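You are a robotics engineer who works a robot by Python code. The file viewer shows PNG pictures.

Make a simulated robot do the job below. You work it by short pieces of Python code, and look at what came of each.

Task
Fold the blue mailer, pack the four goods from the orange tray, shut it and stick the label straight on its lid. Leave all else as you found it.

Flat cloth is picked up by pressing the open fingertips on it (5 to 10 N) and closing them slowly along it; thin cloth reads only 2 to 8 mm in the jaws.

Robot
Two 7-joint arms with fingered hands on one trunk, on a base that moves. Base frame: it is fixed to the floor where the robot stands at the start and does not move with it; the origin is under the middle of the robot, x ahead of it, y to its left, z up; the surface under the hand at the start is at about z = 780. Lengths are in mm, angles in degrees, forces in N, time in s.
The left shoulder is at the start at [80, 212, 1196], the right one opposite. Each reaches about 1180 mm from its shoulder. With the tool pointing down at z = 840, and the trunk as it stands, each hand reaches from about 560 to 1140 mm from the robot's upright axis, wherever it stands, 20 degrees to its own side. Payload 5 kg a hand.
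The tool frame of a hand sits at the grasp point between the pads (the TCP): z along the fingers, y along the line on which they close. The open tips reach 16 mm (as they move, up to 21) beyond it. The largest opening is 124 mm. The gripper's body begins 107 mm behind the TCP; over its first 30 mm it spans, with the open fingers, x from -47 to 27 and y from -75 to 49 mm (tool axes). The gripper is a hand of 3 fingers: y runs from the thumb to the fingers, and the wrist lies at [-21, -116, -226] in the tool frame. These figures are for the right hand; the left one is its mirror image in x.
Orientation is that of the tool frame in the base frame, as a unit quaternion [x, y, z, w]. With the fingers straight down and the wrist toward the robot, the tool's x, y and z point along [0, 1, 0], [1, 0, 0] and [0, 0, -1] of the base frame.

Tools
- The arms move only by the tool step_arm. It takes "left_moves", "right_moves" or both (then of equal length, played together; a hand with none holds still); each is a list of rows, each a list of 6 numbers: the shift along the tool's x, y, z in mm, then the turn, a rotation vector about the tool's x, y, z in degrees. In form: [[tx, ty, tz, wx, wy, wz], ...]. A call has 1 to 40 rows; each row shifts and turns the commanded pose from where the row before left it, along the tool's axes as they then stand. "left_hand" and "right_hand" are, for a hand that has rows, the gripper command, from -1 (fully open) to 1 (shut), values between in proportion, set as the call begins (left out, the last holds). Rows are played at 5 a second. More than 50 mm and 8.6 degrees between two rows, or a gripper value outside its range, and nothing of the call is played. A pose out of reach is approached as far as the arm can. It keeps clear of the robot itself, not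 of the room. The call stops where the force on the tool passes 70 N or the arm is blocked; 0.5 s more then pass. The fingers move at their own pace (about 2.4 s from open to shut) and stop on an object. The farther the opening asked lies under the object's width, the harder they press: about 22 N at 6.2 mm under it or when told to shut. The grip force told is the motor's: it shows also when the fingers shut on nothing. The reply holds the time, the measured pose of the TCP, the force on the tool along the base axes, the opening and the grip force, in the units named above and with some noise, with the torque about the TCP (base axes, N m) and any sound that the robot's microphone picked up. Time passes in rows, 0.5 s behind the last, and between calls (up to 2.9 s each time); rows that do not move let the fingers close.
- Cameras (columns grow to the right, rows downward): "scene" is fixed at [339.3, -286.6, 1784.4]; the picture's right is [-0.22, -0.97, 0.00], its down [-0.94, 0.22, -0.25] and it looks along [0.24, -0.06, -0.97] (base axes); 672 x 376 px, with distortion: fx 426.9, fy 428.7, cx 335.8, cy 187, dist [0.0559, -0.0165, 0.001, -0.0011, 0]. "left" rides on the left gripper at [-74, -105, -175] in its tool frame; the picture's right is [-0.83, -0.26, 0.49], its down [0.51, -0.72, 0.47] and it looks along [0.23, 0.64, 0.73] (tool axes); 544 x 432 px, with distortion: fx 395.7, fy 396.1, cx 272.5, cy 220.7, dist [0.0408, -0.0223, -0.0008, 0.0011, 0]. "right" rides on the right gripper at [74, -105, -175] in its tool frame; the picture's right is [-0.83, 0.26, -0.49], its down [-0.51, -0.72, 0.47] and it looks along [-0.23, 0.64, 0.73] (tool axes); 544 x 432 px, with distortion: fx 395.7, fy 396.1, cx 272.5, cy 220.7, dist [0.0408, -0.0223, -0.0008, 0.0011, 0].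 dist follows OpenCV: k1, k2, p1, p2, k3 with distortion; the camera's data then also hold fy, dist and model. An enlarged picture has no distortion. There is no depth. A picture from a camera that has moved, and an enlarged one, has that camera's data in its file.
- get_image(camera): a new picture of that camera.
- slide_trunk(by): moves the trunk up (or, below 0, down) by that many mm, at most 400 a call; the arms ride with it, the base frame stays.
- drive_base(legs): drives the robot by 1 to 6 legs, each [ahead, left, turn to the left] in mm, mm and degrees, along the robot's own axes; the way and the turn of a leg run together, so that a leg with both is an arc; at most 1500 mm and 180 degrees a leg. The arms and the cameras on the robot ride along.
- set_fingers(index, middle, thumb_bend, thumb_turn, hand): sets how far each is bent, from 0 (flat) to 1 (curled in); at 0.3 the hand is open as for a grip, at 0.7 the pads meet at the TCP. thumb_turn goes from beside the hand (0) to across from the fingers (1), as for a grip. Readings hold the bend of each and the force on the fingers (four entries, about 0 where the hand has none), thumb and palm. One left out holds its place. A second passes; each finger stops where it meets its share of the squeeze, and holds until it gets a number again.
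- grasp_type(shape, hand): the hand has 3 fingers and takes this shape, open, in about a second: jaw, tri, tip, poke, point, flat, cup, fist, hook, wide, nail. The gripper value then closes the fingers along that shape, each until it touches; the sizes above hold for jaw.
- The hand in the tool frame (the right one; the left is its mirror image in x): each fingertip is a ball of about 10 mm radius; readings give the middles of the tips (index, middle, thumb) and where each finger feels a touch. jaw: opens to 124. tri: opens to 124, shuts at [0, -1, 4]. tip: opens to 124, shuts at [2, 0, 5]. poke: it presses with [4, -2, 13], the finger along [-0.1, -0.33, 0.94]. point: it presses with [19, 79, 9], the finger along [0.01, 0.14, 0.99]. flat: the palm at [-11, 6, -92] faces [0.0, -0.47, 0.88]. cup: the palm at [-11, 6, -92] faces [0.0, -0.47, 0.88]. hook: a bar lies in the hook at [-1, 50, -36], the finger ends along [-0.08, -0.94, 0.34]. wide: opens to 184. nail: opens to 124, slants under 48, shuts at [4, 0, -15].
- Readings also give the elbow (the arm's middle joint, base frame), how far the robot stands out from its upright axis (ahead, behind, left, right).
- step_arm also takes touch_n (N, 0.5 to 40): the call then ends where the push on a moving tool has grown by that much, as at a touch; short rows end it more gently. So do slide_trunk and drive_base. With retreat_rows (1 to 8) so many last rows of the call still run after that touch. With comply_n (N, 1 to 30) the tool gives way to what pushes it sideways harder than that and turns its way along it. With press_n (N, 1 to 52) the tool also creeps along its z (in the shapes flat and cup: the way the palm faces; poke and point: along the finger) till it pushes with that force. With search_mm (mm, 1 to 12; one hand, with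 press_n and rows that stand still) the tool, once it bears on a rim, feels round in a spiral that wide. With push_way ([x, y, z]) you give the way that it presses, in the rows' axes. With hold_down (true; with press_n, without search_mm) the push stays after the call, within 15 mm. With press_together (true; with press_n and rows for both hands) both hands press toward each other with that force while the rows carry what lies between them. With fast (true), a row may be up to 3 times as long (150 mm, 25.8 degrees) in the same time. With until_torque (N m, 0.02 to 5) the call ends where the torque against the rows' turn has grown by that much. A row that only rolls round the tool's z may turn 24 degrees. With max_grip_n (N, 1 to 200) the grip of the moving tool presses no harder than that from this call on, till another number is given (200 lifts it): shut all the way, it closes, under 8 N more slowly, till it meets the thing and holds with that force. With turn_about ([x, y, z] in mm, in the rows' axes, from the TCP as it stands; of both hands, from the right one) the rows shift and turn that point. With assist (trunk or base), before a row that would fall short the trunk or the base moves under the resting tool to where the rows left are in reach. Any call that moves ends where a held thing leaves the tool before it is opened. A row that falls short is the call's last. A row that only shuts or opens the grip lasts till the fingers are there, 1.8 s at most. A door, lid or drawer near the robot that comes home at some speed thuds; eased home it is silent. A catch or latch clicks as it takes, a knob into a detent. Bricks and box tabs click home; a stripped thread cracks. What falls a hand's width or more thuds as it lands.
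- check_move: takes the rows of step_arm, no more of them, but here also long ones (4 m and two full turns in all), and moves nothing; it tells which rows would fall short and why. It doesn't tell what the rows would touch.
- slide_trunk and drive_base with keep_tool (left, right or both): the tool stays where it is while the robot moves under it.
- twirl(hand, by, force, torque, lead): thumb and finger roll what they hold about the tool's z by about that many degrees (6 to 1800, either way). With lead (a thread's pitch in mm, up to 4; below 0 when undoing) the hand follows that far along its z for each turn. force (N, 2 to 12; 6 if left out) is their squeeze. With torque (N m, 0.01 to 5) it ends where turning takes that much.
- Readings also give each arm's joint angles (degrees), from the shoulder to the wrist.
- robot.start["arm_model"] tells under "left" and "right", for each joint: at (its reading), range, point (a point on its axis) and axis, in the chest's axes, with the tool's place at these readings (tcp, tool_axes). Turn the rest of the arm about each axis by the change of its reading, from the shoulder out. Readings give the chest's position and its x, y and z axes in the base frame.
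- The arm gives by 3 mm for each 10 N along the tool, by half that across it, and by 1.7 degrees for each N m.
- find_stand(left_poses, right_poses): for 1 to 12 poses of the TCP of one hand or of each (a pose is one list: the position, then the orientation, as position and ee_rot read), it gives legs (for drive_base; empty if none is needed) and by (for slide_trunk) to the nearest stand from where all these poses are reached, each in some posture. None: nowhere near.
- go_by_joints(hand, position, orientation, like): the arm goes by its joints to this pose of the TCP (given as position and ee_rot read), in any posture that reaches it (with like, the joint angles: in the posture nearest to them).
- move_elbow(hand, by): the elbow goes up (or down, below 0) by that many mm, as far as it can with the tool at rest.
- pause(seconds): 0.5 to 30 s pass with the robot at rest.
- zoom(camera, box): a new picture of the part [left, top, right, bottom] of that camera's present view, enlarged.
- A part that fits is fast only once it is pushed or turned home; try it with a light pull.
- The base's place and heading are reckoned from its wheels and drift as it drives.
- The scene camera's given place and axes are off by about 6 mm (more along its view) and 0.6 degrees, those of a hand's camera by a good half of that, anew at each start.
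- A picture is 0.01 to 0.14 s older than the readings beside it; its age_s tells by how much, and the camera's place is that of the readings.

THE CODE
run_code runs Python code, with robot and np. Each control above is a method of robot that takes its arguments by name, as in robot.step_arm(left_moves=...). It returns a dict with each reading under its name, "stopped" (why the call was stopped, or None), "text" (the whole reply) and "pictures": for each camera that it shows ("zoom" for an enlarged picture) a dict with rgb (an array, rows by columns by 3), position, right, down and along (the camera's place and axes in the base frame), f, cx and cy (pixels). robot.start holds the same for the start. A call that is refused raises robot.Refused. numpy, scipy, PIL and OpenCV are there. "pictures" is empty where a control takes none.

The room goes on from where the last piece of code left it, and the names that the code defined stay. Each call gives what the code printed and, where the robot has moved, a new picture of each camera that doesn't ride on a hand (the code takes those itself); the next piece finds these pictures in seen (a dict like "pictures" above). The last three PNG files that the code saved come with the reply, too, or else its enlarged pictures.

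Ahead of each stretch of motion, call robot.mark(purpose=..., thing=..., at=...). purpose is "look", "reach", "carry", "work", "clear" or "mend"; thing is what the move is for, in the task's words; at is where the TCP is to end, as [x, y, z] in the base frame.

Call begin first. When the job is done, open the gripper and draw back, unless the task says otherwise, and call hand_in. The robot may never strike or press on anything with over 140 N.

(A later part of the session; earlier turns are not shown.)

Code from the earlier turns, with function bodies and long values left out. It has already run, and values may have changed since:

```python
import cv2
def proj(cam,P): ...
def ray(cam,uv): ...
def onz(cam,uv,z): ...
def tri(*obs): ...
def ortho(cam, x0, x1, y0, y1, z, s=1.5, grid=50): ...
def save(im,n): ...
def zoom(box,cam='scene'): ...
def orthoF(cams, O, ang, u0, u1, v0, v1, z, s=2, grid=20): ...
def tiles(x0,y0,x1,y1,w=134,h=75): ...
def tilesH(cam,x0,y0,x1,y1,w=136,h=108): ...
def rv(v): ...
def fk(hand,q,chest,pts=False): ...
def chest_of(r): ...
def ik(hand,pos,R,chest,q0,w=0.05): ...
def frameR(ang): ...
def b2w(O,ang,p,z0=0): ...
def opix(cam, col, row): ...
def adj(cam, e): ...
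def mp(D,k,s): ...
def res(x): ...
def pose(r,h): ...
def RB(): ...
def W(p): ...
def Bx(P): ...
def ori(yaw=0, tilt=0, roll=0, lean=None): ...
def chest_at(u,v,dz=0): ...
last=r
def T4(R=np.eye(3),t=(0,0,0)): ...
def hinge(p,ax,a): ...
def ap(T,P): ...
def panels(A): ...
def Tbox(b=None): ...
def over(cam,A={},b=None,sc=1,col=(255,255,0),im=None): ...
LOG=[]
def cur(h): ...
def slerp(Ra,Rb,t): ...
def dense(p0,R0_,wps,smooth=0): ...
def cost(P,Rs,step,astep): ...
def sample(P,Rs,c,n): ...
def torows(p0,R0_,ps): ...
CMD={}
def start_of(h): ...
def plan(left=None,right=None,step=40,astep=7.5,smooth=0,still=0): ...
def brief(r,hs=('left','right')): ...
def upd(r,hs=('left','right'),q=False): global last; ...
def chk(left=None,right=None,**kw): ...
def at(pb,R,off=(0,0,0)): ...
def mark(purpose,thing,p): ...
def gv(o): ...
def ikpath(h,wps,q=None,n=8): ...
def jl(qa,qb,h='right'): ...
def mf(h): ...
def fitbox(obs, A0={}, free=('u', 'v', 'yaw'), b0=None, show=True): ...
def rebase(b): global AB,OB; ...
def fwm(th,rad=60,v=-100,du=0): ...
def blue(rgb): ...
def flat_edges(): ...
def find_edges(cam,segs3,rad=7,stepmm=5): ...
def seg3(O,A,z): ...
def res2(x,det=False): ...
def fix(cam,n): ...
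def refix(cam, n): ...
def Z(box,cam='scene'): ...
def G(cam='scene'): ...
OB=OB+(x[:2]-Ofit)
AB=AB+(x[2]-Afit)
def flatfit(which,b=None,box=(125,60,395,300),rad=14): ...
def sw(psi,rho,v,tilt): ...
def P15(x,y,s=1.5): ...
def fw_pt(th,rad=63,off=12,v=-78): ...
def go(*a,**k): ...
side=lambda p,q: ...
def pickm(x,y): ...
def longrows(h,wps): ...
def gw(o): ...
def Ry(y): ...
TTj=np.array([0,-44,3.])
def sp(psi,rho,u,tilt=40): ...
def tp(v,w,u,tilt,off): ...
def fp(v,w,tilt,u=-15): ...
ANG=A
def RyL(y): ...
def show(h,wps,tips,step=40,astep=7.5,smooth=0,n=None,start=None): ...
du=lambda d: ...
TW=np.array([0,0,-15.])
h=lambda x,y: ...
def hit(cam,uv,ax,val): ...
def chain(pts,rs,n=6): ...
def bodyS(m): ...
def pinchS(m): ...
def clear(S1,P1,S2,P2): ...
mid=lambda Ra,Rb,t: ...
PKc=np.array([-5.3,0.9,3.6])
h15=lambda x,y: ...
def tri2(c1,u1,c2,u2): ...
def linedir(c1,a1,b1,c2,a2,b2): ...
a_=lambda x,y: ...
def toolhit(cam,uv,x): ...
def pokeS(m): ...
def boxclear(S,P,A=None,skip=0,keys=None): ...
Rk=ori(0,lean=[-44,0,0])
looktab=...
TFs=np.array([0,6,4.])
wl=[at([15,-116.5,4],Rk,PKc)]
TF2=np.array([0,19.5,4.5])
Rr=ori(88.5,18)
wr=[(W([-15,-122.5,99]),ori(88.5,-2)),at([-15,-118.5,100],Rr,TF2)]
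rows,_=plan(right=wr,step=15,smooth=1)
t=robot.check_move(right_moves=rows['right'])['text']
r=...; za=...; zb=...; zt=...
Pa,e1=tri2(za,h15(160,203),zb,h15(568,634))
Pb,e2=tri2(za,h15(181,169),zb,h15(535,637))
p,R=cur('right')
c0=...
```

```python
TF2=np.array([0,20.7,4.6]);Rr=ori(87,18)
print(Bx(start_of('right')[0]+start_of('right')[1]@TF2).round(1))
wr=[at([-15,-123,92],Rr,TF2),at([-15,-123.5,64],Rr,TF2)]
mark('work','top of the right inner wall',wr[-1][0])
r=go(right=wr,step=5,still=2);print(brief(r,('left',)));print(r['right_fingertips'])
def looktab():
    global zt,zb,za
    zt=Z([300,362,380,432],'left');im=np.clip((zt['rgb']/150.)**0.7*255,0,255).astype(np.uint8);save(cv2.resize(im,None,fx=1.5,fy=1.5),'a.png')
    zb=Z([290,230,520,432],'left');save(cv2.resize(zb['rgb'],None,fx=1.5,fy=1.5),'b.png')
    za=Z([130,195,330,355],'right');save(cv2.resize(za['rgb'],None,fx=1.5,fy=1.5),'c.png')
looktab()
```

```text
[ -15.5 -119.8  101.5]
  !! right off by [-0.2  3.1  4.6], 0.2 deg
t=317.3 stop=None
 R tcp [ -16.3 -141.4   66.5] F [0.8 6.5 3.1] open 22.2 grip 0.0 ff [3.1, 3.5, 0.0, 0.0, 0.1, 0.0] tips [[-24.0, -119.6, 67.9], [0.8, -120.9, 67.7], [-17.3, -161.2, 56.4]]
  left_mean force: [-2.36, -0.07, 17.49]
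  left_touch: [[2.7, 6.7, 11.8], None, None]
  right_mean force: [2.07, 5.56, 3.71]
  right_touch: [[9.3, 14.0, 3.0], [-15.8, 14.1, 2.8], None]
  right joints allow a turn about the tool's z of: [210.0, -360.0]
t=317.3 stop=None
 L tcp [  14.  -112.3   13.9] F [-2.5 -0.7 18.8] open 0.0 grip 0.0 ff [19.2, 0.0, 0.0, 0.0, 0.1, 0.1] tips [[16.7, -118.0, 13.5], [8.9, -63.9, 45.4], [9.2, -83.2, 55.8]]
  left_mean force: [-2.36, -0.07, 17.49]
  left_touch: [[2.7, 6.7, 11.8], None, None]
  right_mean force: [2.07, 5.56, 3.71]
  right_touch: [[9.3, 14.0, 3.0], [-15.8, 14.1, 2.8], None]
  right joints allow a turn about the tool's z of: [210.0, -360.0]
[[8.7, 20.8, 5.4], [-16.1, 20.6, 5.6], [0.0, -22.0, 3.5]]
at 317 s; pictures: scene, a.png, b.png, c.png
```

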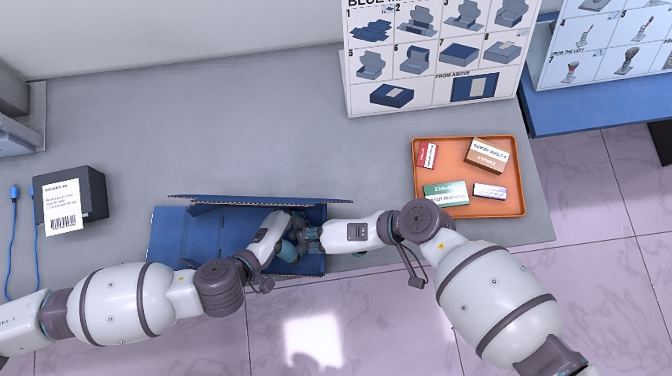

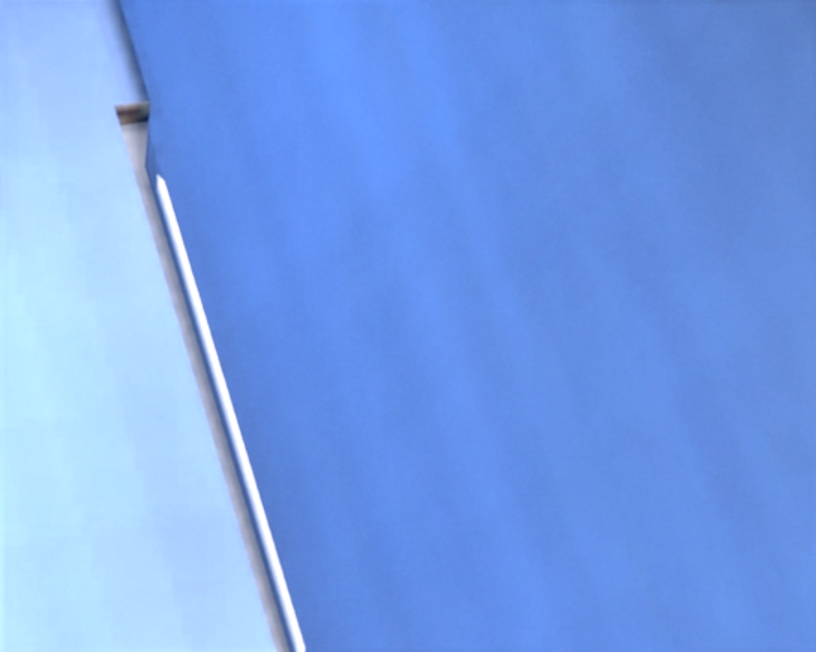

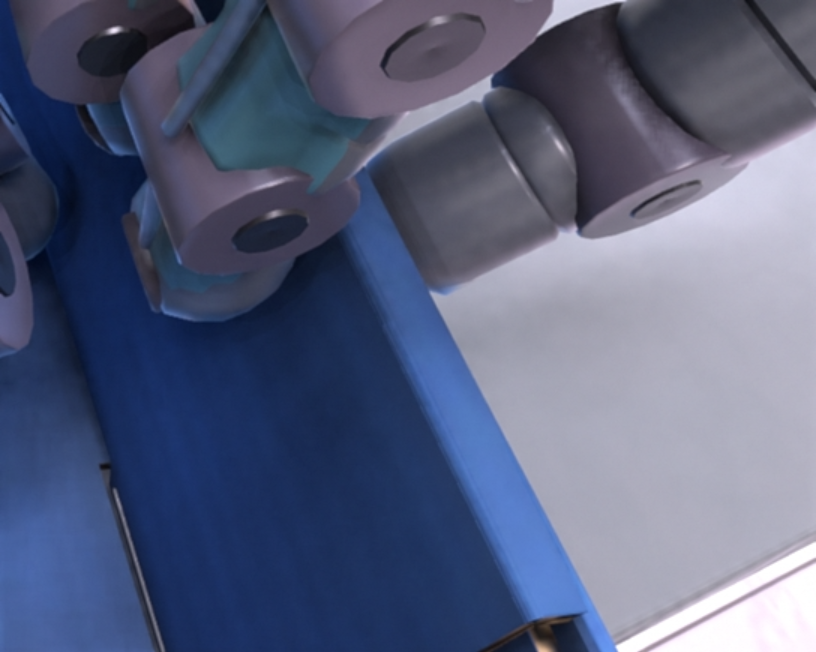

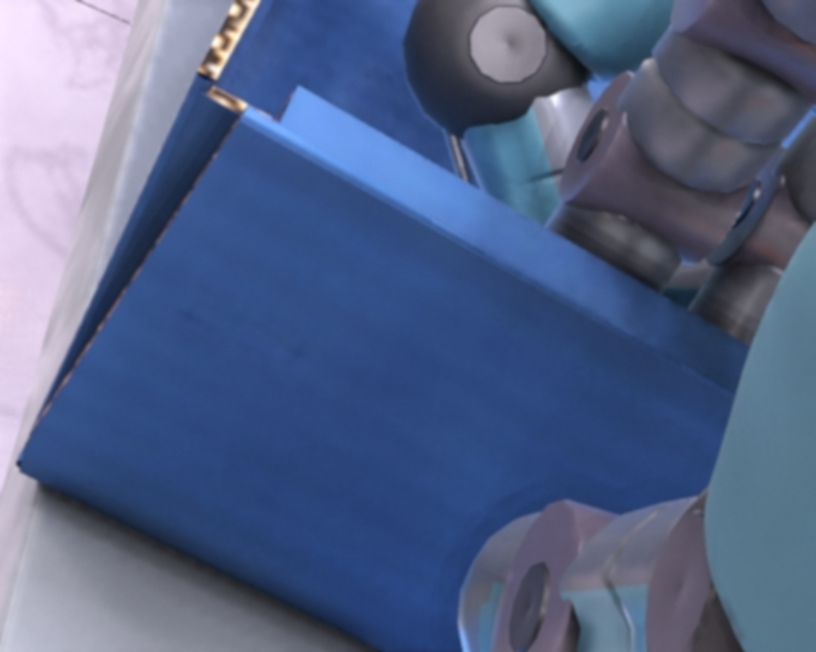

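```python
Rr=ori(86.5,3)
w_a=[at([-15,-119,80],ori(87,15),TF2),(W([-15,-133,102]),Rr)]
w_b=[(W([-15,-133,97]),Rr),(W([-15,-132.5,80]),Rr)]
rows,_=plan(right=w_a+w_b,step=12)
t=robot.check_move(right_moves=rows['right'])['text'];print(len(rows['right']),t[:100])
if 'fall short' not in t:
    mark('mend','top of the right inner wall',w_b[-1][0])
    r=go(right=w_a,step=12,smooth=1,q=True)
    r=go(right=w_b,step=4,still=1,right_hand=1.0);print(brief(r,('left',)))
    looktab()
```

```text
6 every row is in reach
right fingertips at the last pose, as now bent (base frame): [[454.0, -248.0, 
  !! right off by [0.3 2.  8.2], 0.4 deg
t=320.2 stop=None
 R tcp [ -14.7 -130.5   88.2] F [-0.5  0.4 14.4] open 0.0 grip 4.7 ff [8.0, 3.8, 0.0, 0.0, 9.6, 0.0] tips [[-23.5, -124.4, 83.3], [2.3, -123.4, 84.9], [-14.4, -140.0, 84.3]]
  left_touch: [[2.8, 7.9, 14.4], None, None]
  right_touch: [[8.3, 0.3, 9.7], [-15.7, 1.8, 10.9], [1.2, -5.7, 9.7]]
  right joints allow a turn about the tool's z of: [40.0, -70.0]
t=320.2 stop=None
 L tcp [  14.2 -112.5   13.2] F [-1.9 -2.2 17.5] open 0.0 grip 0.0 ff [18.7, 0.0, 0.0, 0.1, 0.1, 0.0] tips [[17.5, -119.1, 12.6], [9.2, -64.1, 44.9], [9.4, -83.4, 55.2]]
  left_touch: [[2.8, 7.9, 14.4], None, None]
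  right_touch: [[8.3, 0.3, 9.7], [-15.7, 1.8, 10.9], [1.2, -5.7, 9.7]]
  right joints allow a turn about the tool's z of: [40.0, -70.0]
at 320 s; pictures: scene, a.png, b.png, c.png
```

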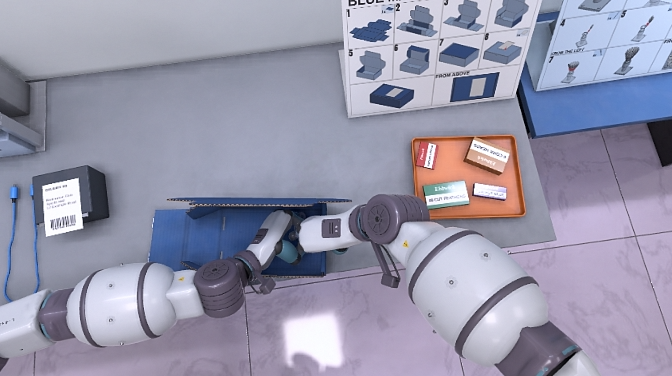

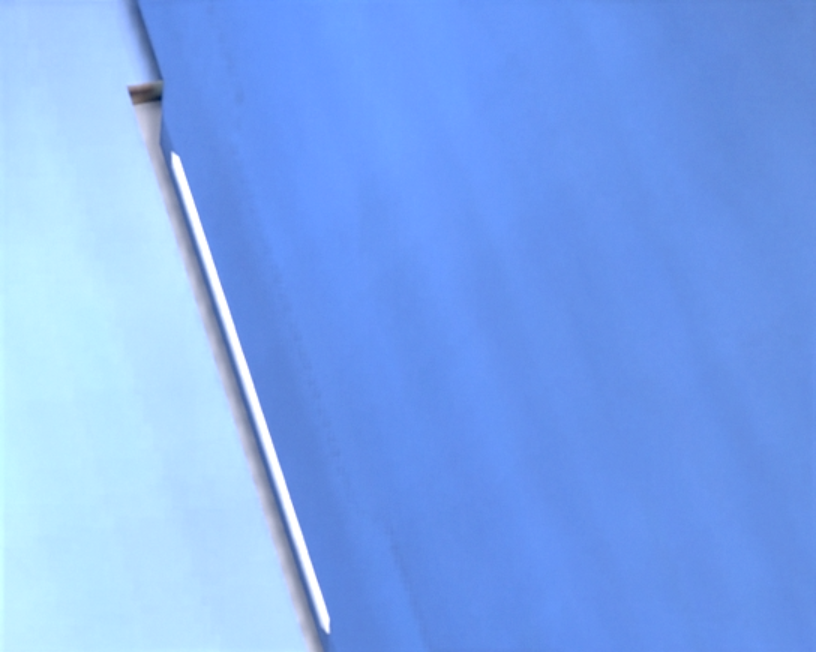

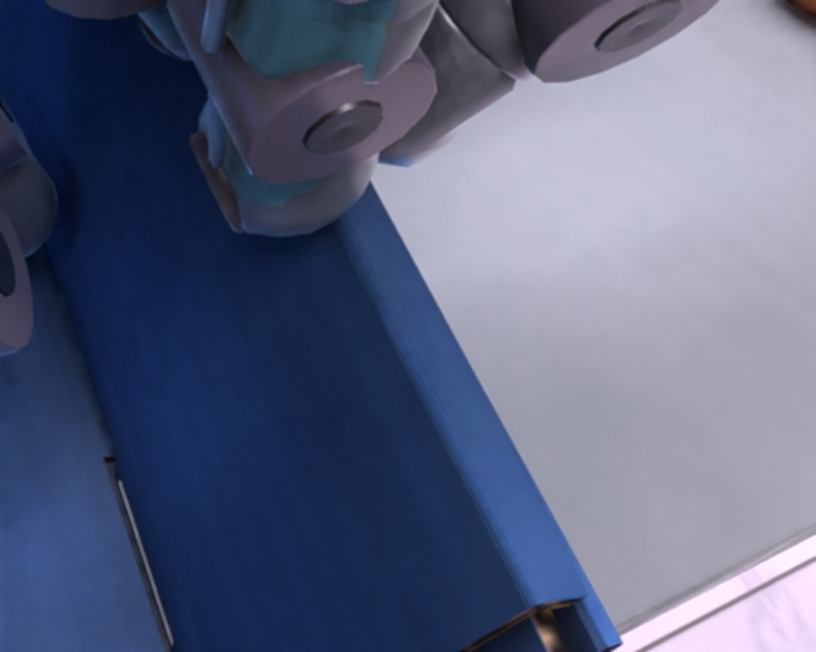

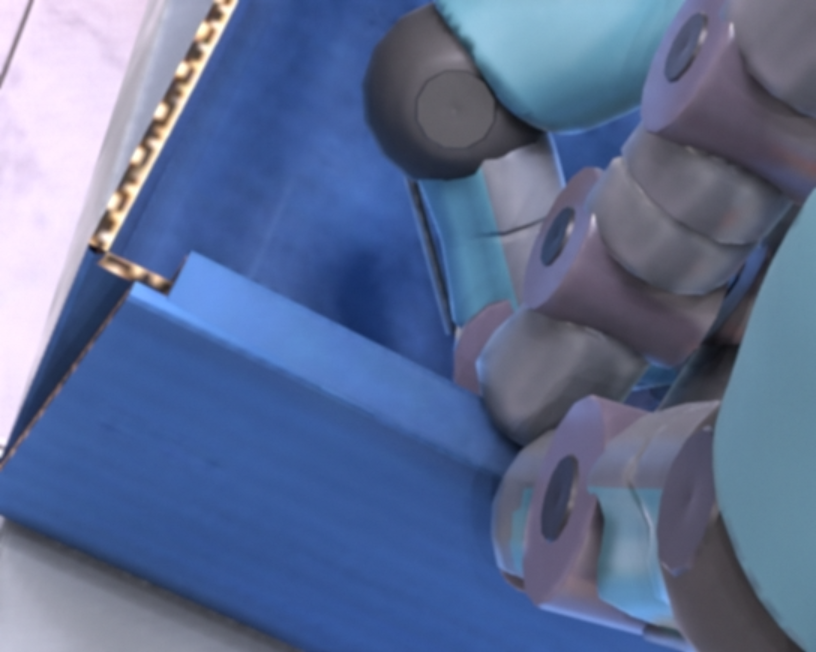

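```python
wl=[at([15,-113,17],Rk,PKc),at([12,-85,26],Rk,PKc)]
mark('clear','right inner wall of the blue mailer',wl[-1][0])
r=go(left=wl,step=12,smooth=1);print(brief(r,('right',)))
l=G('left');u_,v_=proj(l,W([-35,-122,2]));zt=Z([int(u_-35),min(int(v_-25),362),int(u_+45),min(int(v_+45),432)],'left');im=np.clip((zt['rgb']/150.)**0.7*255,0,255).astype(np.uint8);save(cv2.resize(im,None,fx=1.5,fy=1.5),'a.png')
save(over(l,ANG,sc=1.5),'b.png')
s=Z([110,160,370,306]);save(over(s,ANG,sc=1.5),'c.png')
```

```text
t=322.1 stop=None
 L tcp [ 11.8 -79.1  25.9] F [ 0.5  0.3 -0.2] open 0.0 grip 0.0 ff [0.1, 0.0, 0.1, 0.0, 0.0, 0.1] tips [[13.4, -85.2, 25.6], [6.8, -31.1, 58.2], [7.2, -50.5, 68.2]]
  right_touch: [[9.0, -0.7, 9.2], [-16.1, 1.9, 11.5], [1.4, -5.8, 10.0]]
  left joints allow a turn about the tool's z of: [350.0, -110.0]
t=322.1 stop=None
 R tcp [ -13.9 -131.1   86.9] F [-2.6  1.2 15.7] open 0.0 grip 4.6 ff [8.1, 4.4, 0.0, 0.1, 10.5, 0.0] tips [[-22.8, -125.0, 81.9], [3.0, -123.9, 83.5], [-14.7, -140.6, 82.6]]
  right_touch: [[9.0, -0.7, 9.2], [-16.1, 1.9, 11.5], [1.4, -5.8, 10.0]]
  left joints allow a turn about the tool's z of: [350.0, -110.0]
at 322 s; pictures: scene, a.png, b.png, c.png
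```

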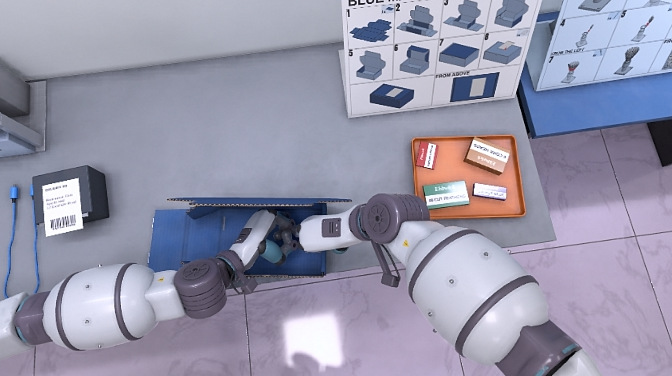

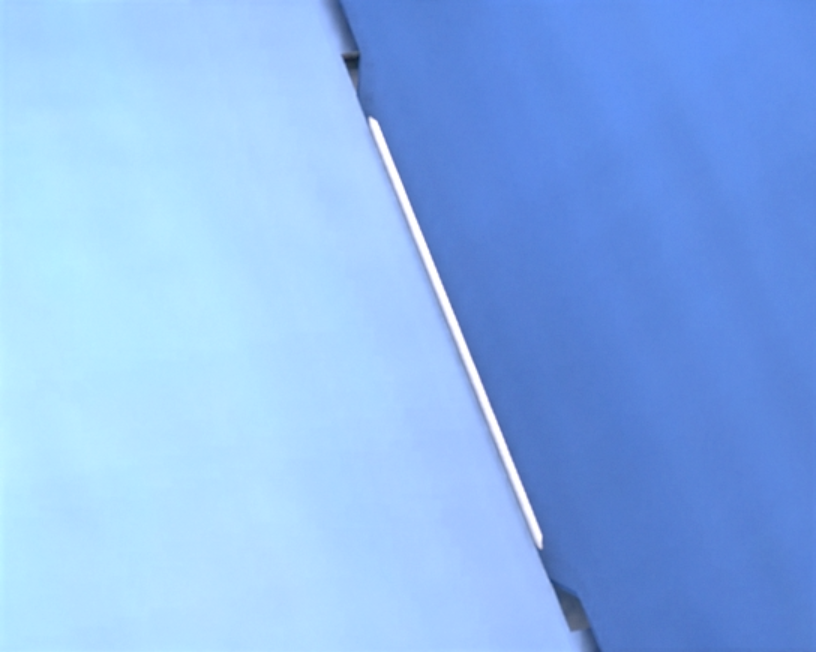

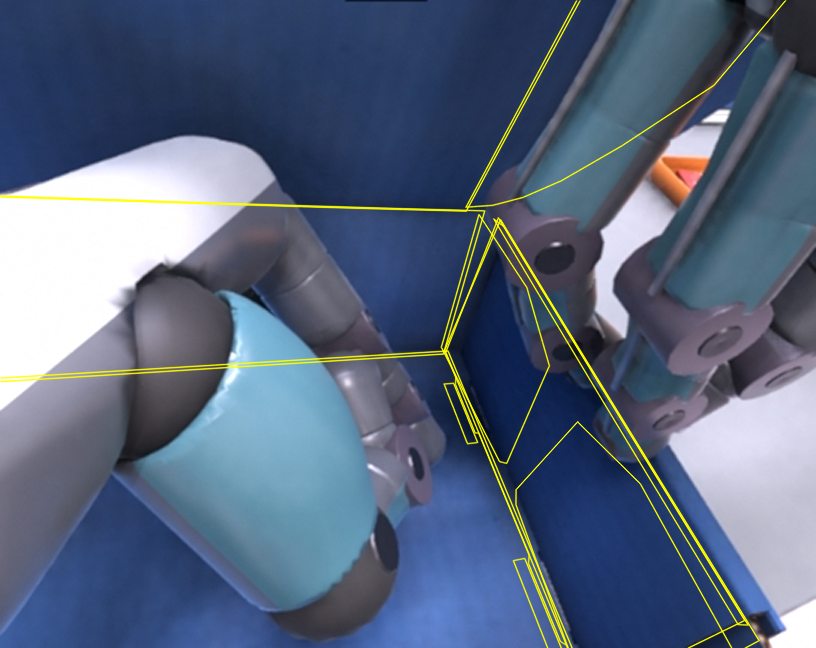

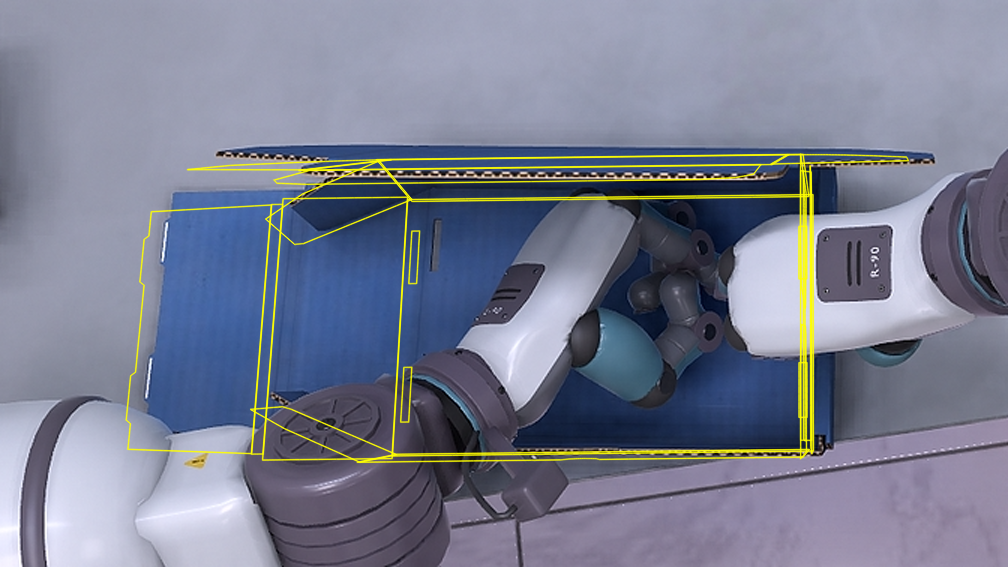

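```python
obs=[(s,h15(174,192),'bL',(70.9,279.3)),(s,h15(435,219),'base',(57,119.7)),(s,h15(437,271),'base',(25,115)),(s,h15(146,398),'bL',(-54,282)),(s,h15(822,454),'F',(-151.8,-121,1)),(s,h15(833,441),'SR',(-78,-199.5,0)),
(s,h15(216,154),'WL',(272.9,178.6,1)),(s,h15(934,161),'WR',(272.9,-178.6,1)),(s,h15(273,395),'eFL',(-134,193.1,1)),(s,h15(836,167),'SR',(78,-199.5,0))]
b,A=fitbox(obs,ANG,free=('u','v','yaw','F','Lid','SR','eFL'),b0=dict(u=3,v=-10,yaw=-1))
rebase(b);ANG.update(A);ANG.update(aR=68,bR=112)
Rq=ori(0,lean=[-52,0,0])
wl=[at([3,0,45],Rk,PKc),at([-4,120,78],mid(Rk,Rq,.7),PKc),(W([-6,176,82]),Rq)]
Pd,Rs=dense(*start_of('left'),wl,1);c=cost(Pd,Rs,40,7.5)
m=min(list(boxclear(pokeS(-1),P).values())[0][0] for P in sample(Pd,Rs,c,20));print(m)
wq=[at([0,150,62],Rq,TW),at([0,122,42],Rq,TW)]
rows,_=plan(left=wl+wq,smooth=1)
t=robot.check_move(left_moves=rows['left'])['text'];print(len(rows['left']),t[:100])
if m>=4 and 'fall short' not in t:
    mark('reach','front and back walls of the blue mailer',wq[-1][0])
    r=go(left=wl,smooth=1,q=True)
    r=upd(robot.grasp_type(shape='wide',hand='left'),q=True)
    r=go(left=wq,step=25,smooth=1);print(brief(r,('right',)))
    l=G('left');s=Z([110,160,370,306])
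    save(over(s,ANG,sc=1.5),'a.png'); save(over(l,ANG,sc=1.5),'b.png')
```

```text
{'u': 4.5, 'v': -12.2, 'yaw': -1.4, 'F': 84.4, 'Lid': 22.5, 'SR': 88.5, 'eFL': 23.0} res mm [ 1.   0.6 -0.3 -0.4  0.7 -0.1  0.1  1.3 -0.3  0.3 -0.6  1.4 -0.1 -0.3  0.6  0.3 -1.7 -0.8  0.7 -2.5]
box at [ 500.08 -158.27] -13.473914109460406
14
9 every row is in reach
left fingertips at the last pose, as now bent (base frame): [[527.0, -58.0, 81
  !! left off by [ 0.3 -2.9  4. ], 0.3 deg
  !! left off by [ 0.1  2.  -1.9], 0.2 deg
t=326.4 stop=None
 L tcp [  0.1 112.2  30.9] F [-1.   1.1  0.8] open 183.8 grip 0.2 ff [0.1, 0.1, 0.0, 0.1, 1.1, 0.0] tips [[101.3, 122.3, 48.5], [100.9, 136.1, 29.8], [-102.3, 128.7, 42.8]]
  left_touch: [None, None, [-2.9, -44.5, -58.3]]
  right_touch: [[8.2, -0.1, 8.6], [-15.4, 2.4, 10.7], [1.8, -6.0, 9.8]]
  left joints allow a turn about the tool's z of: [360.0, -170.0]
t=326.4 stop=None
 R tcp [ -15.  -119.5   86.9] F [-0.4 -0.7 15.7] open 0.0 grip 4.8 ff [7.2, 3.6, 0.1, 0.1, 11.3, 0.0] tips [[-24.0, -113.6, 81.9], [1.8, -112.0, 83.5], [-15.3, -129.7, 83.6]]
  left_touch: [None, None, [-2.9, -44.5, -58.3]]
  right_touch: [[8.2, -0.1, 8.6], [-15.4, 2.4, 10.7], [1.8, -6.0, 9.8]]
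  left joints allow a turn about the tool's z of: [360.0, -170.0]
at 327 s; pictures: scene, a.png, b.png
```

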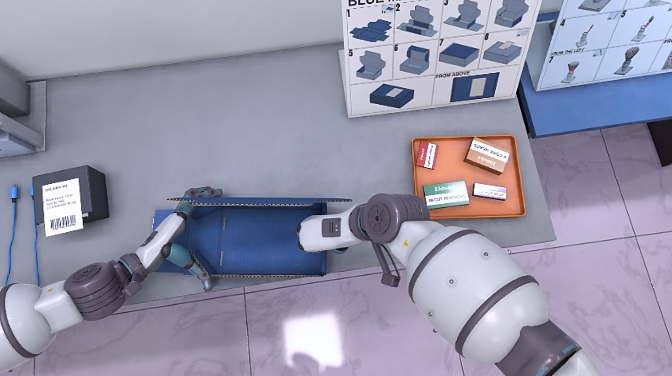

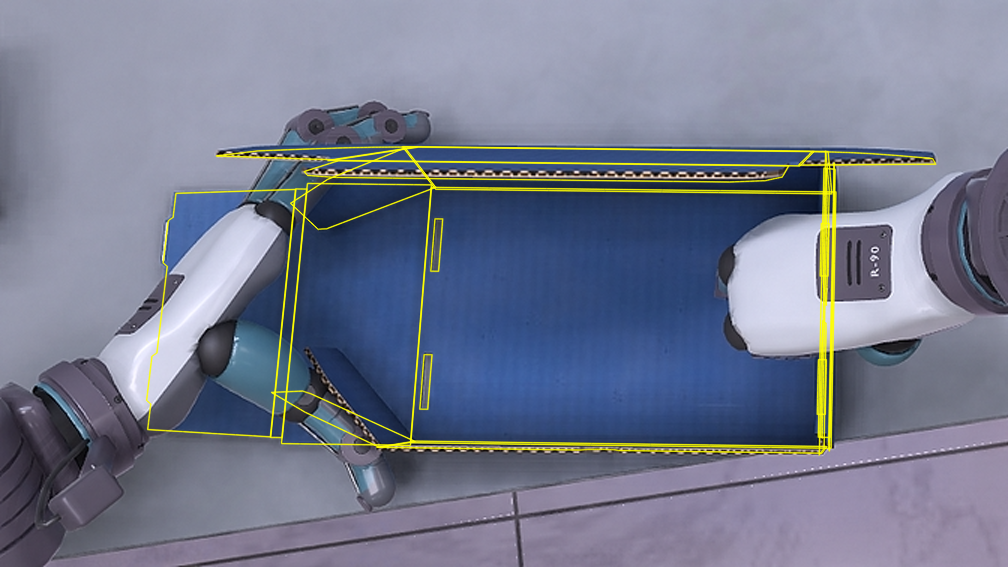

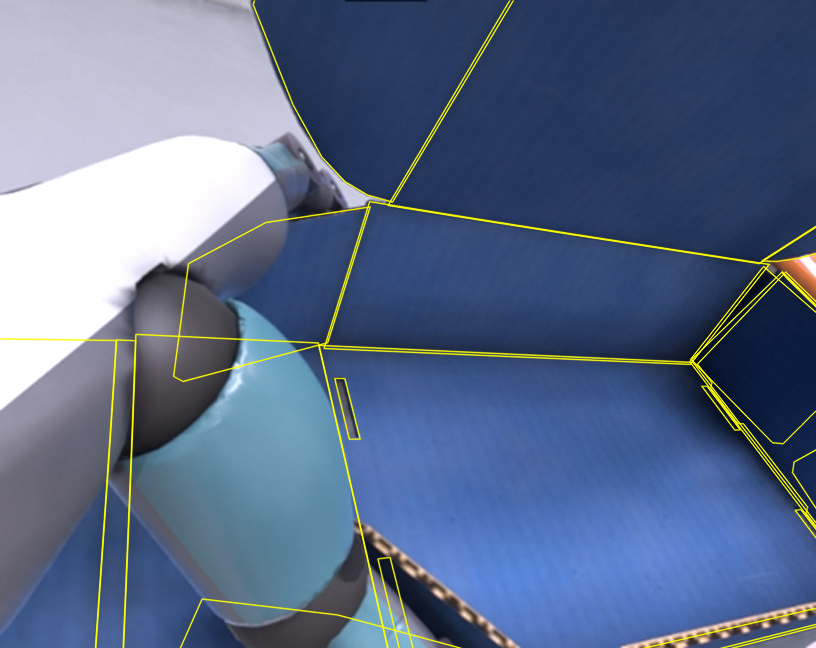

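```python
mark('work','front and back walls of the blue mailer',cur('left')[0])
r=upd(robot.step_arm(left_moves=[[0]*6]*8,left_hand=-0.72,max_grip_n=12))
z1=Z([440,160,544,380],'left');im=np.clip((z1['rgb']/130.)**0.7*255,0,255).astype(np.uint8);save(cv2.resize(im,None,fx=1.5,fy=1.5),'a.png')
z3=Z([462,245,514,297],'left');im=np.clip((z3['rgb']/110.)**0.7*255,0,255).astype(np.uint8);save(cv2.resize(im,None,fx=1.5,fy=1.5),'b.png')
za=Z([130,195,330,355],'right');save(cv2.resize(za['rgb'],None,fx=1.5,fy=1.5),'c.png')
```

```text
t=328.8 stop=None
 L tcp [ -0.  111.8  32. ] F [-1.6  4.6  2.2] open 164.6 grip 4.9 ff [1.5, 0.0, 0.0, 0.0, 3.7, 0.0] tips [[88.8, 112.4, 43.7], [87.4, 125.0, 24.1], [-95.4, 123.9, 40.5]]
 R tcp [ -14.9 -119.6   86.9] F [-0.6  0.4 14.3] open 0.0 grip 4.9 ff [7.1, 3.2, 0.1, 0.0, 11.6, 0.1] tips [[-23.9, -113.7, 81.9], [1.9, -112.0, 83.4], [-15.2, -129.7, 83.6]]
  left_mean force: [-0.19, 2.4, 1.0]
  left_touch: [[-10.5, 77.9, -15.7], None, [-4.3, -67.3, -23.0]]
  right_mean force: [-0.9, -0.04, 15.57]
  right_touch: [[9.2, 0.4, 9.0], [-16.2, 1.9, 10.8], [1.5, -5.3, 10.7]]
  left joints allow a turn about the tool's z of: [360.0, -170.0]
at 329 s; pictures: scene, a.png, b.png, c.png
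```

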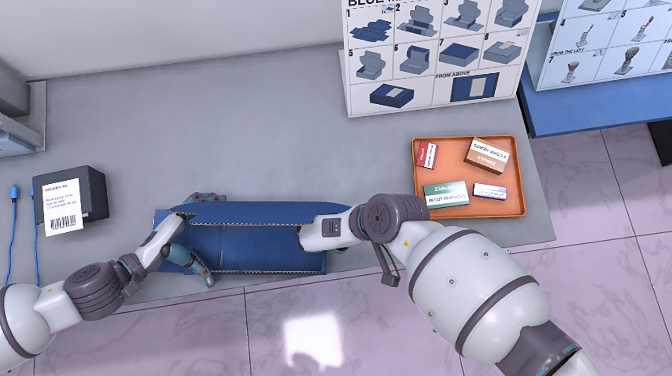

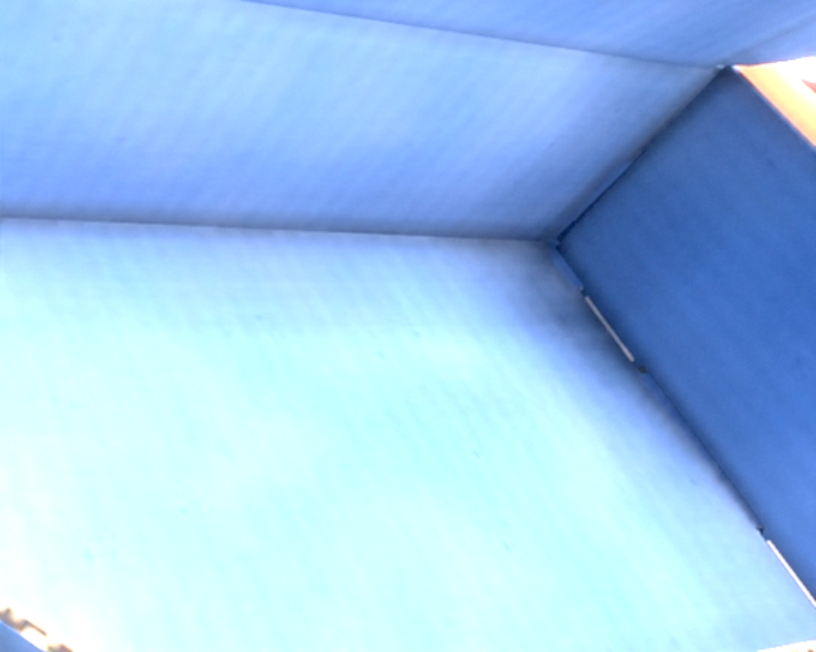

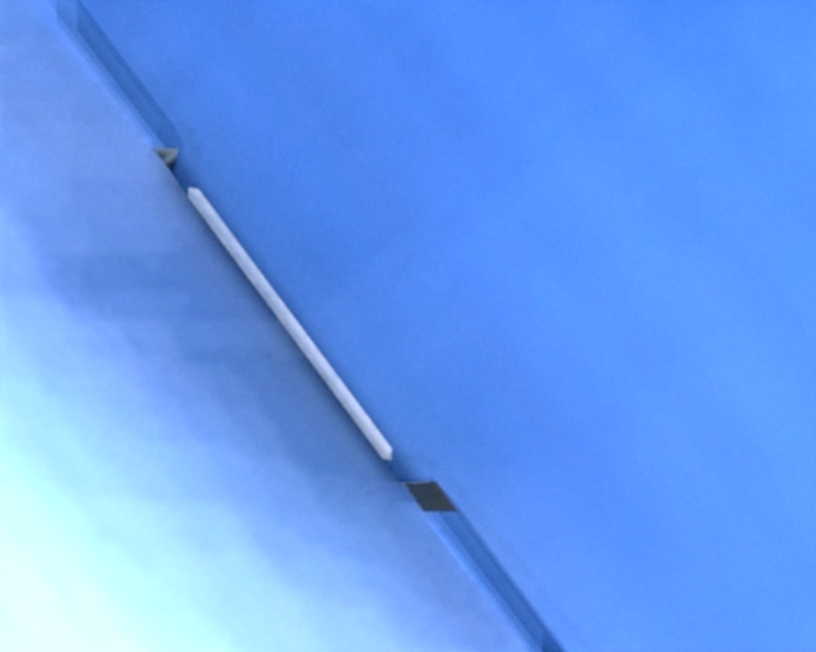

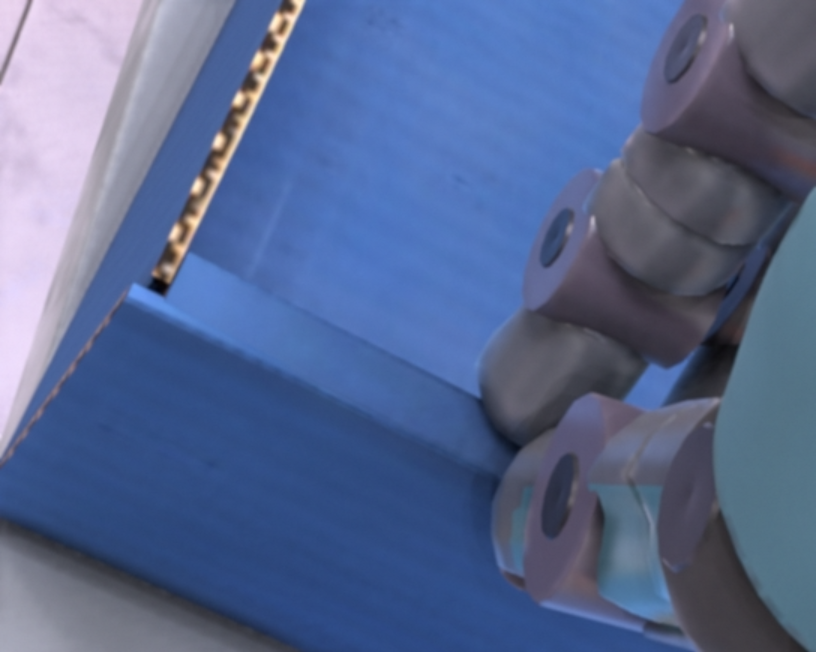

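```python
TF3=np.array([0,10.5,4.8]);Rr=ori(89,20)
w_a=[at([-15,-114.5,80],Rr,TF3)]
w_b=[at([-15,-115.5,58],Rr,TF3)]
rows,_=plan(right=w_a+w_b,step=4,astep=4)
t=robot.check_move(right_moves=rows['right'])['text'];print(len(rows['right']),t[:100])
def lookR():
    global z3,za
    z3=Z([462,245,514,297],'left');im=np.clip((z3['rgb']/110.)**0.7*255,0,255).astype(np.uint8);save(cv2.resize(im,None,fx=1.5,fy=1.5),'b.png')
    za=Z([130,195,330,355],'right');save(cv2.resize(za['rgb'],None,fx=1.5,fy=1.5),'c.png')
if 'fall short' not in t:
    mark('work','top of the right inner wall',w_b[-1][0])
    r=go(right=w_a+w_b,step=4,astep=4,still=2);print(brief(r,('left',)));print(r['right_fingertips']);lookR()
```

```text
10 every row is in reach
right fingertips at the last pose, as now bent (base frame): [[449.0, -268.0, 
  !! right off by [ 1.4 -1.6 24. ], 1.0 deg
t=331.5 stop=None
 R tcp [ -13.8 -128.6   82.9] F [-3.1 -4.7 48.2] open 0.0 grip 5.2 ff [16.5, 12.9, 0.1, 0.1, 28.9, 0.0] tips [[-23.8, -115.1, 80.7], [2.2, -116.3, 82.9], [-14.0, -131.6, 79.6]]
  left_mean force: [1.9, 2.08, 0.3]
  left_touch: [[-10.5, 78.6, -15.3], [12.4, 78.0, -1.0], [-4.0, -65.0, -22.7]]
  right_mean force: [-4.23, -3.82, 48.62]
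  right_touch: [[9.7, 5.9, 9.1], [-16.2, 7.7, 9.9], [0.3, -1.9, 8.3]]
  right joints allow a turn about the tool's z of: [210.0, -360.0]
  heard: click, click
t=331.5 stop=None
 L tcp [ -1.  111.8  31.2] F [ 1.4  1.9 -0.5] open 164.3 grip 4.9 ff [3.3, 0.3, 0.0, 0.0, 2.6, 0.0] tips [[87.9, 112.4, 42.9], [85.4, 125.3, 23.3], [-94.6, 122.9, 38.6]]
  left_mean force: [1.9, 2.08, 0.3]
  left_touch: [[-10.5, 78.6, -15.3], [12.4, 78.0, -1.0], [-4.0, -65.0, -22.7]]
  right_mean force: [-4.23, -3.82, 48.62]
  right_touch: [[9.7, 5.9, 9.1], [-16.2, 7.7, 9.9], [0.3, -1.9, 8.3]]
  right joints allow a turn about the tool's z of: [210.0, -360.0]
  heard: click, click
[[10.3, 11.6, 6.7], [-15.7, 11.7, 4.7], [0.2, -4.0, 2.1]]
at 332 s; pictures: scene, b.png, c.png
```

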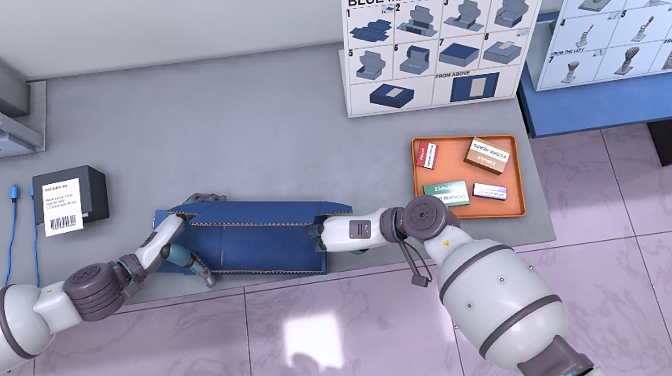

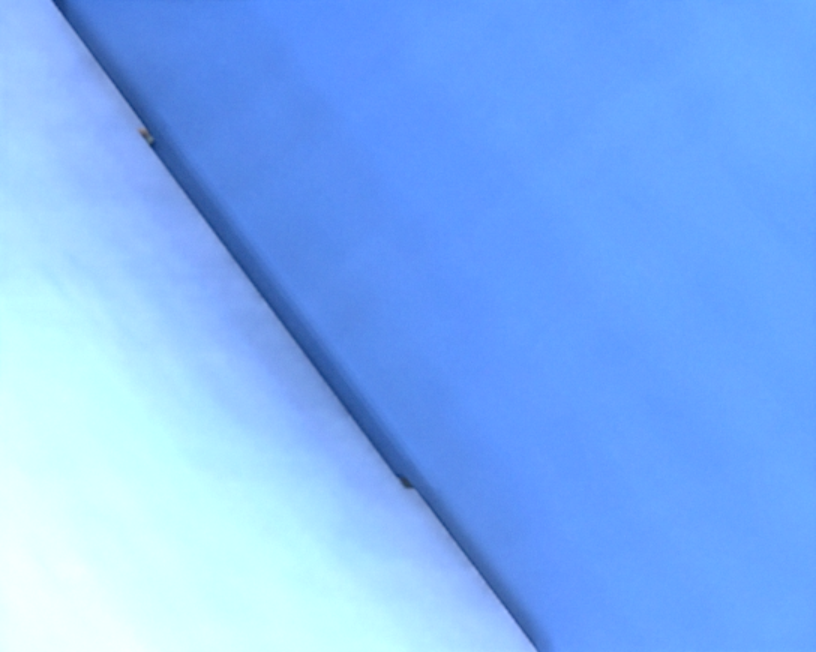

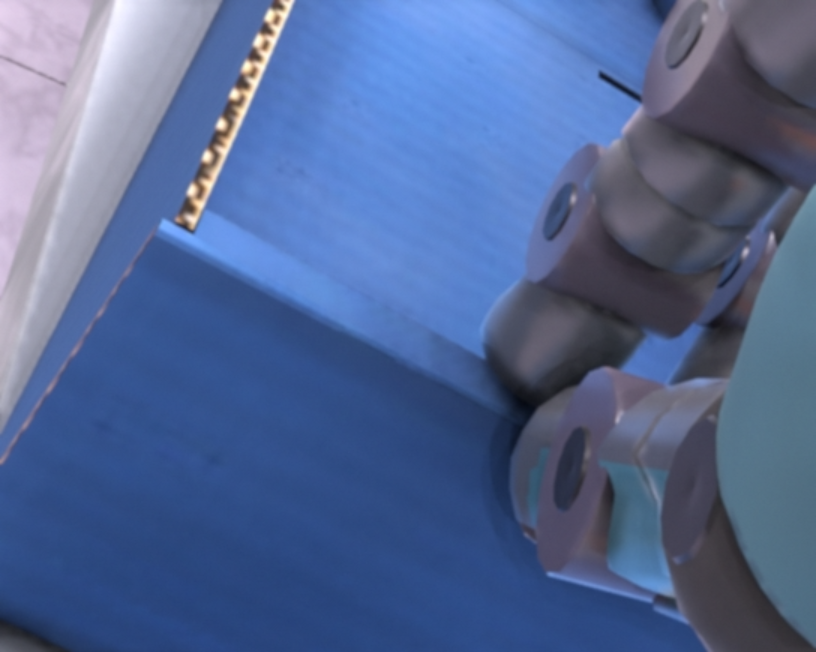

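```python
ANG.update(aR=90,bR=90,SR=90,F=90,B=90)
OB0,AB0=OB.copy(),AB
OB=np.array([490.27,-125.97]);AB=-16.99
for L in LOG:
    if 120<L['clock']<250:
        p,R=pose(L,'right');Rb=RB().T@R
        print('%.0f'%L['clock'],L['right_shape'],'o%.0f'%L['right_opening'],Bx(p).round(0),'z',Rb[:,2].round(2),'y',Rb[:,1].round(2),[Bx(p+R@np.array(t)).round(0).tolist() for t in (L['right_fingertips'][0],L['right_fingertips'][2])],np.round(L['right_finger forces'],1)[[0,1,4]],'|L',Bx(np.array(L['left_position'])).round(0),np.round(L['left_contact_force'][2]))
OB,AB=OB0,AB0
print(TTj)
```

```text
126 nail o110 [ -52. -209.    2.] z [ 0.17  0.11 -0.98] y [0.82 0.53 0.21] [[1.0, -175.0, 11.0], [-111.0, -247.0, -14.0]] [13.7  0.   0. ] |L [-69.  87. 324.] -1.0
128 nail o111 [ -52. -210.    2.] z [ 0.18  0.11 -0.98] y [0.82 0.53 0.21] [[1.0, -175.0, 10.0], [-111.0, -248.0, -15.0]] [14.7  0.   0. ] |L [-69.  87. 324.] 0.0
132 nail o112 [ -52. -209.    1.] z [ 0.17  0.11 -0.98] y [0.82 0.53 0.21] [[0.0, -175.0, 9.0], [-111.0, -247.0, -16.0]] [15.6  0.1  0.1] |L [25. 38. 36.] 1.0
134 nail o110 [ -52. -209.    0.] z [ 0.17  0.11 -0.98] y [0.82 0.53 0.21] [[1.0, -174.0, 9.0], [-111.0, -248.0, -16.0]] [13.3  0.1  0. ] |L [25. 38. 30.] -0.0
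140 nail o112 [ -52. -209.    0.] z [ 0.17  0.11 -0.98] y [0.82 0.53 0.21] [[1.0, -174.0, 9.0], [-111.0, -248.0, -16.0]] [14.5  0.1  0. ] |L [24. 39. 32.] 1.0
144 nail o112 [ -54. -209.    1.] z [ 0.18  0.11 -0.98] y [0.82 0.53 0.21] [[-0.0, -175.0, 10.0], [-112.0, -247.0, -16.0]] [14.5  0.   0. ] |L [26. 40. 20.] 21.0
150 nail o46 [-103.  -73.    8.] z [ 0.45 -0.02 -0.89] y [ 0.89 -0.02  0.45] [[-80.0, -70.0, 36.0], [-141.0, -69.0, 8.0]] [0.1 0.1 0. ] |L [25. 39. 22.] 24.0
154 nail o46 [  3. -75.  44.] z [ 0.44 -0.02 -0.9 ] y [ 0.9  -0.02  0.44] [[26.0, -72.0, 72.0], [-34.0, -72.0, 45.0]] [ 0.1  0.  17. ] |L [25. 39. 22.] 22.0
158 nail o46 [  1. -74.  44.] z [ 0.44 -0.02 -0.9 ] y [ 0.9  -0.02  0.44] [[25.0, -71.0, 71.0], [-37.0, -71.0, 43.0]] [ 0.   0.1 18.1] |L [29. 40. 22.] 20.0
162 nail o46 [  1. -74.  43.] z [ 0.44 -0.02 -0.9 ] y [ 0.9  -0.02  0.44] [[25.0, -71.0, 70.0], [-36.0, -70.0, 43.0]] [ 0.   0.1 17.9] |L [29. 40. 22.] 21.0
164 nail o47 [-72. -84.  53.] z [ 0.45 -0.02 -0.89] y [ 0.89 -0.01  0.45] [[-49.0, -81.0, 81.0], [-110.0, -81.0, 52.0]] [0. 0. 0.] |L [29. 39. 22.] 24.0
166 nail o47 [  12. -237.   35.] z [ 0.02  0.5  -0.87] y [ 1.   -0.05 -0.  ] [[45.0, -243.0, 49.0], [-23.0, -241.0, 51.0]] [0.  0.  0.1] |L [28. 39. 22.] 23.0
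167 wide o176 [  12. -237.   35.] z [ 0.02  0.5  -0.87] y [ 1.   -0.05  0.  ] [[112.0, -242.0, 56.0], [-89.0, -242.0, 49.0]] [0.1 0.  0.1] |L [28. 39. 23.] 24.0
168 wide o184 [  12. -237.   35.] z [ 0.02  0.5  -0.87] y [ 1.   -0.05  0.  ] [[112.0, -243.0, 56.0], [-91.0, -242.0, 52.0]] [0.1 0.  0. ] |L [27. 39. 23.] 24.0
171 wide o125 [  49. -224.   37.] z [-0.14  0.48 -0.86] y [ 0.96  0.28 -0.  ] [[114.0, -194.0, 39.0], [-21.0, -242.0, 36.0]] [0.  0.  0.1] |L [28. 39. 22.] 24.0
174 wide o117 [ -21. -168.   37.] z [-0.03  0.5  -0.87] y [1.   0.06 0.  ] [[49.0, -154.0, 38.0], [-93.0, -171.0, 36.0]] [1.  0.  0.7] |L [27. 39. 22.] 25.0
177 wide o34 [   8. -164.   35.] z [ 0.02  0.5  -0.87] y [ 1.   -0.05  0.  ] [[33.0, -157.0, 36.0], [-15.0, -163.0, 34.0]] [1.  0.1 0.8] |L [27. 39. 22.] 25.0
179 wide o87 [   7. -137.   34.] z [ 0.02  0.5  -0.87] y [ 1.   -0.04 -0.  ] [[60.0, -130.0, 33.0], [-49.0, -134.0, 30.0]] [2.  0.  1.5] |L [28. 39. 23.] 23.0
181 fingers o72 [   7. -138.   35.] z [ 0.02  0.5  -0.87] y [ 1.   -0.05  0.  ] [[53.0, -130.0, 35.0], [-33.0, -132.0, 32.0]] [1.4 0.  1.1] |L [28. 39. 23.] 25.0
182 fingers o73 [   7. -110.   34.] z [ 0.04  0.5  -0.87] y [ 1.   -0.07  0.  ] [[55.0, -103.0, 34.0], [-34.0, -103.0, 32.0]] [1.  0.1 0.9] |L [28. 39. 23.] 25.0
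183 fingers o73 [  7. -99.  35.] z [ 0.03  0.5  -0.87] y [ 1.   -0.05  0.  ] [[55.0, -91.0, 35.0], [-34.0, -93.0, 33.0]] [1.  0.  0.8] |L [28. 39. 23.] 24.0
189 fingers o40 [  7. -99.  35.] z [ 0.03  0.5  -0.87] y [ 1.   -0.05  0.  ] [[37.0, -90.0, 36.0], [-19.0, -91.0, 34.0]] [0.6 0.  0.6] |L [28. 39. 23.] 24.0
190 fingers o41 [   8. -131.   35.] z [ 0.02  0.49 -0.87] y [ 1.   -0.04  0.  ] [[38.0, -122.0, 36.0], [-18.0, -122.0, 35.0]] [0.5 0.  0.5] |L [29. 40. 26.] 10.0
193 wide o61 [   4. -100.   34.] z [ 0.02  0.5  -0.86] y [ 1.   -0.04  0.  ] [[44.0, -93.0, 35.0], [-38.0, -97.0, 31.0]] [0.6 0.1 1. ] |L [29. 41. 24.] 6.0
196 wide o62 [  4. -93.  33.] z [ 0.02  0.51 -0.86] y [ 1.   -0.04  0.  ] [[45.0, -85.0, 33.0], [-37.0, -90.0, 30.0]] [0.6 0.  0.6] |L [29. 41. 22.] 20.0
203 wide o62 [  4. -93.  33.] z [ 0.02  0.51 -0.86] y [ 1.   -0.04  0.  ] [[44.0, -86.0, 34.0], [-38.0, -90.0, 30.0]] [0.6 0.1 0.7] |L [29. 40. 23.] 20.0
205 wide o68 [  -4. -233.   50.] z [ 0.01  0.39 -0.92] y [0.98 0.16 0.08] [[38.0, -217.0, 53.0], [-48.0, -239.0, 44.0]] [0. 0. 0.] |L [29. 40. 23.] 20.0
208 wide o68 [ -53. -229.    3.] z [ 0.02  0.64 -0.77] y [0.02 0.76 0.64] [[-59.0, -192.0, 28.0], [-53.0, -261.0, -28.0]] [0.  0.1 0. ] |L [28. 40. 22.] 20.0
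212 wide o68 [ -36. -156.  147.] z [ 0.02  0.64 -0.77] y [0.02 0.76 0.64] [[-43.0, -119.0, 172.0], [-36.0, -188.0, 115.0]] [0. 0. 1.] |L [29. 40. 22.] 19.0
214 wide o69 [-22. -54. 149.] z [ 0.01  0.52 -0.85] y [0.02 0.85 0.52] [[-29.0, -14.0, 168.0], [-23.0, -91.0, 120.0]] [0.1 0.  2.8] |L [30. 39. 22.] 18.0
217 wide o28 [-16. -43. 108.] z [ 0.01  0.26 -0.97] y [0.02 0.97 0.26] [[-23.0, -18.0, 109.0], [-17.0, -67.0, 97.0]] [0.  0.  9.8] |L [28. 40. 22.] 19.0
220 wide o37 [  14. -200.  166.] z [ 0.02  0.57 -0.82] y [0.02 0.82 0.57] [[8.0, -174.0, 179.0], [14.0, -222.0, 146.0]] [0.  0.1 0. ] |L [29. 40. 21.] 19.0
222 wide o67 [ 124. -173.   87.] z [ 0.02  0.57 -0.82] y [0.02 0.82 0.57] [[117.0, -134.0, 108.0], [123.0, -208.0, 57.0]] [0.1 0.1 0.1] |L [29. 39. 22.] 20.0
224 wide o70 [  90. -171.   88.] z [ 0.02  0.58 -0.82] y [0.03 0.82 0.58] [[83.0, -132.0, 110.0], [89.0, -206.0, 59.0]] [6. 0. 0.] |L [29. 41. 23.] 20.0
228 wide o70 [-155. -120.   34.] z [ 0.3   0.43 -0.85] y [0.48 0.7  0.53] [[-139.0, -82.0, 54.0], [-175.0, -150.0, 7.0]] [0.  0.1 0. ] |L [28. 41. 23.] 19.0
232 wide o70 [-125. -114.   40.] z [ 0.31  0.43 -0.85] y [0.48 0.7  0.53] [[-109.0, -77.0, 59.0], [-145.0, -144.0, 13.0]] [0.1 3.5 0. ] |L [28. 40. 23.] 19.0
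235 wide o45 [ -17. -215.   98.] z [ 0.03  0.7  -0.72] y [0.03 0.72 0.7 ] [[-24.0, -188.0, 117.0], [-18.0, -237.0, 72.0]] [0.  0.1 0. ] |L [28. 41. 23.] 20.0
239 wide o46 [ -16. -100.   88.] z [ 0.01  0.42 -0.91] y [0.03 0.91 0.42] [[-24.0, -68.0, 98.0], [-17.0, -129.0, 71.0]] [0.  1.6 0. ] |L [28. 41. 23.] 20.0
241 wide o46 [-18. -96.  75.] z [ 0.01  0.1  -0.99] y [0.03 0.99 0.1 ] [[-26.0, -63.0, 73.0], [-19.0, -129.0, 67.0]] [0.  3.4 0. ] |L [28. 40. 23.] 21.0
243 wide o46 [-16. -93.  67.] z [ 0.01  0.01 -1.  ] y [0.03 1.   0.01] [[-24.0, -60.0, 62.0], [-18.0, -128.0, 62.0]] [0.  2.3 0.8] |L [30. 39. 27.] 9.0
245 wide o47 [-15. -96.  57.] z [ 0.01  0.04 -1.  ] y [0.03 1.   0.04] [[-22.0, -62.0, 53.0], [-15.0, -129.0, 52.0]] [ 0.5 12.7  0.3] |L [29. 42. 22.] 15.0
247 wide o48 [ -15. -108.   53.] z [ 0.    0.07 -1.  ] y [0.03 1.   0.07] [[-23.0, -75.0, 50.0], [-17.0, -137.0, 48.0]] [12.5  7.3  1.4] |L [28. 38. 21.] 13.0
248 wide o46 [ -14. -106.   54.] z [ 0.    0.07 -1.  ] y [0.03 1.   0.07] [[-21.0, -72.0, 51.0], [-15.0, -135.0, 49.0]] [9.8 5.1 3.2] |L [28. 37. 23.] 14.0
[  0. -44.   3.]
at 332 s; pictures: none, as the robot has not moved
```

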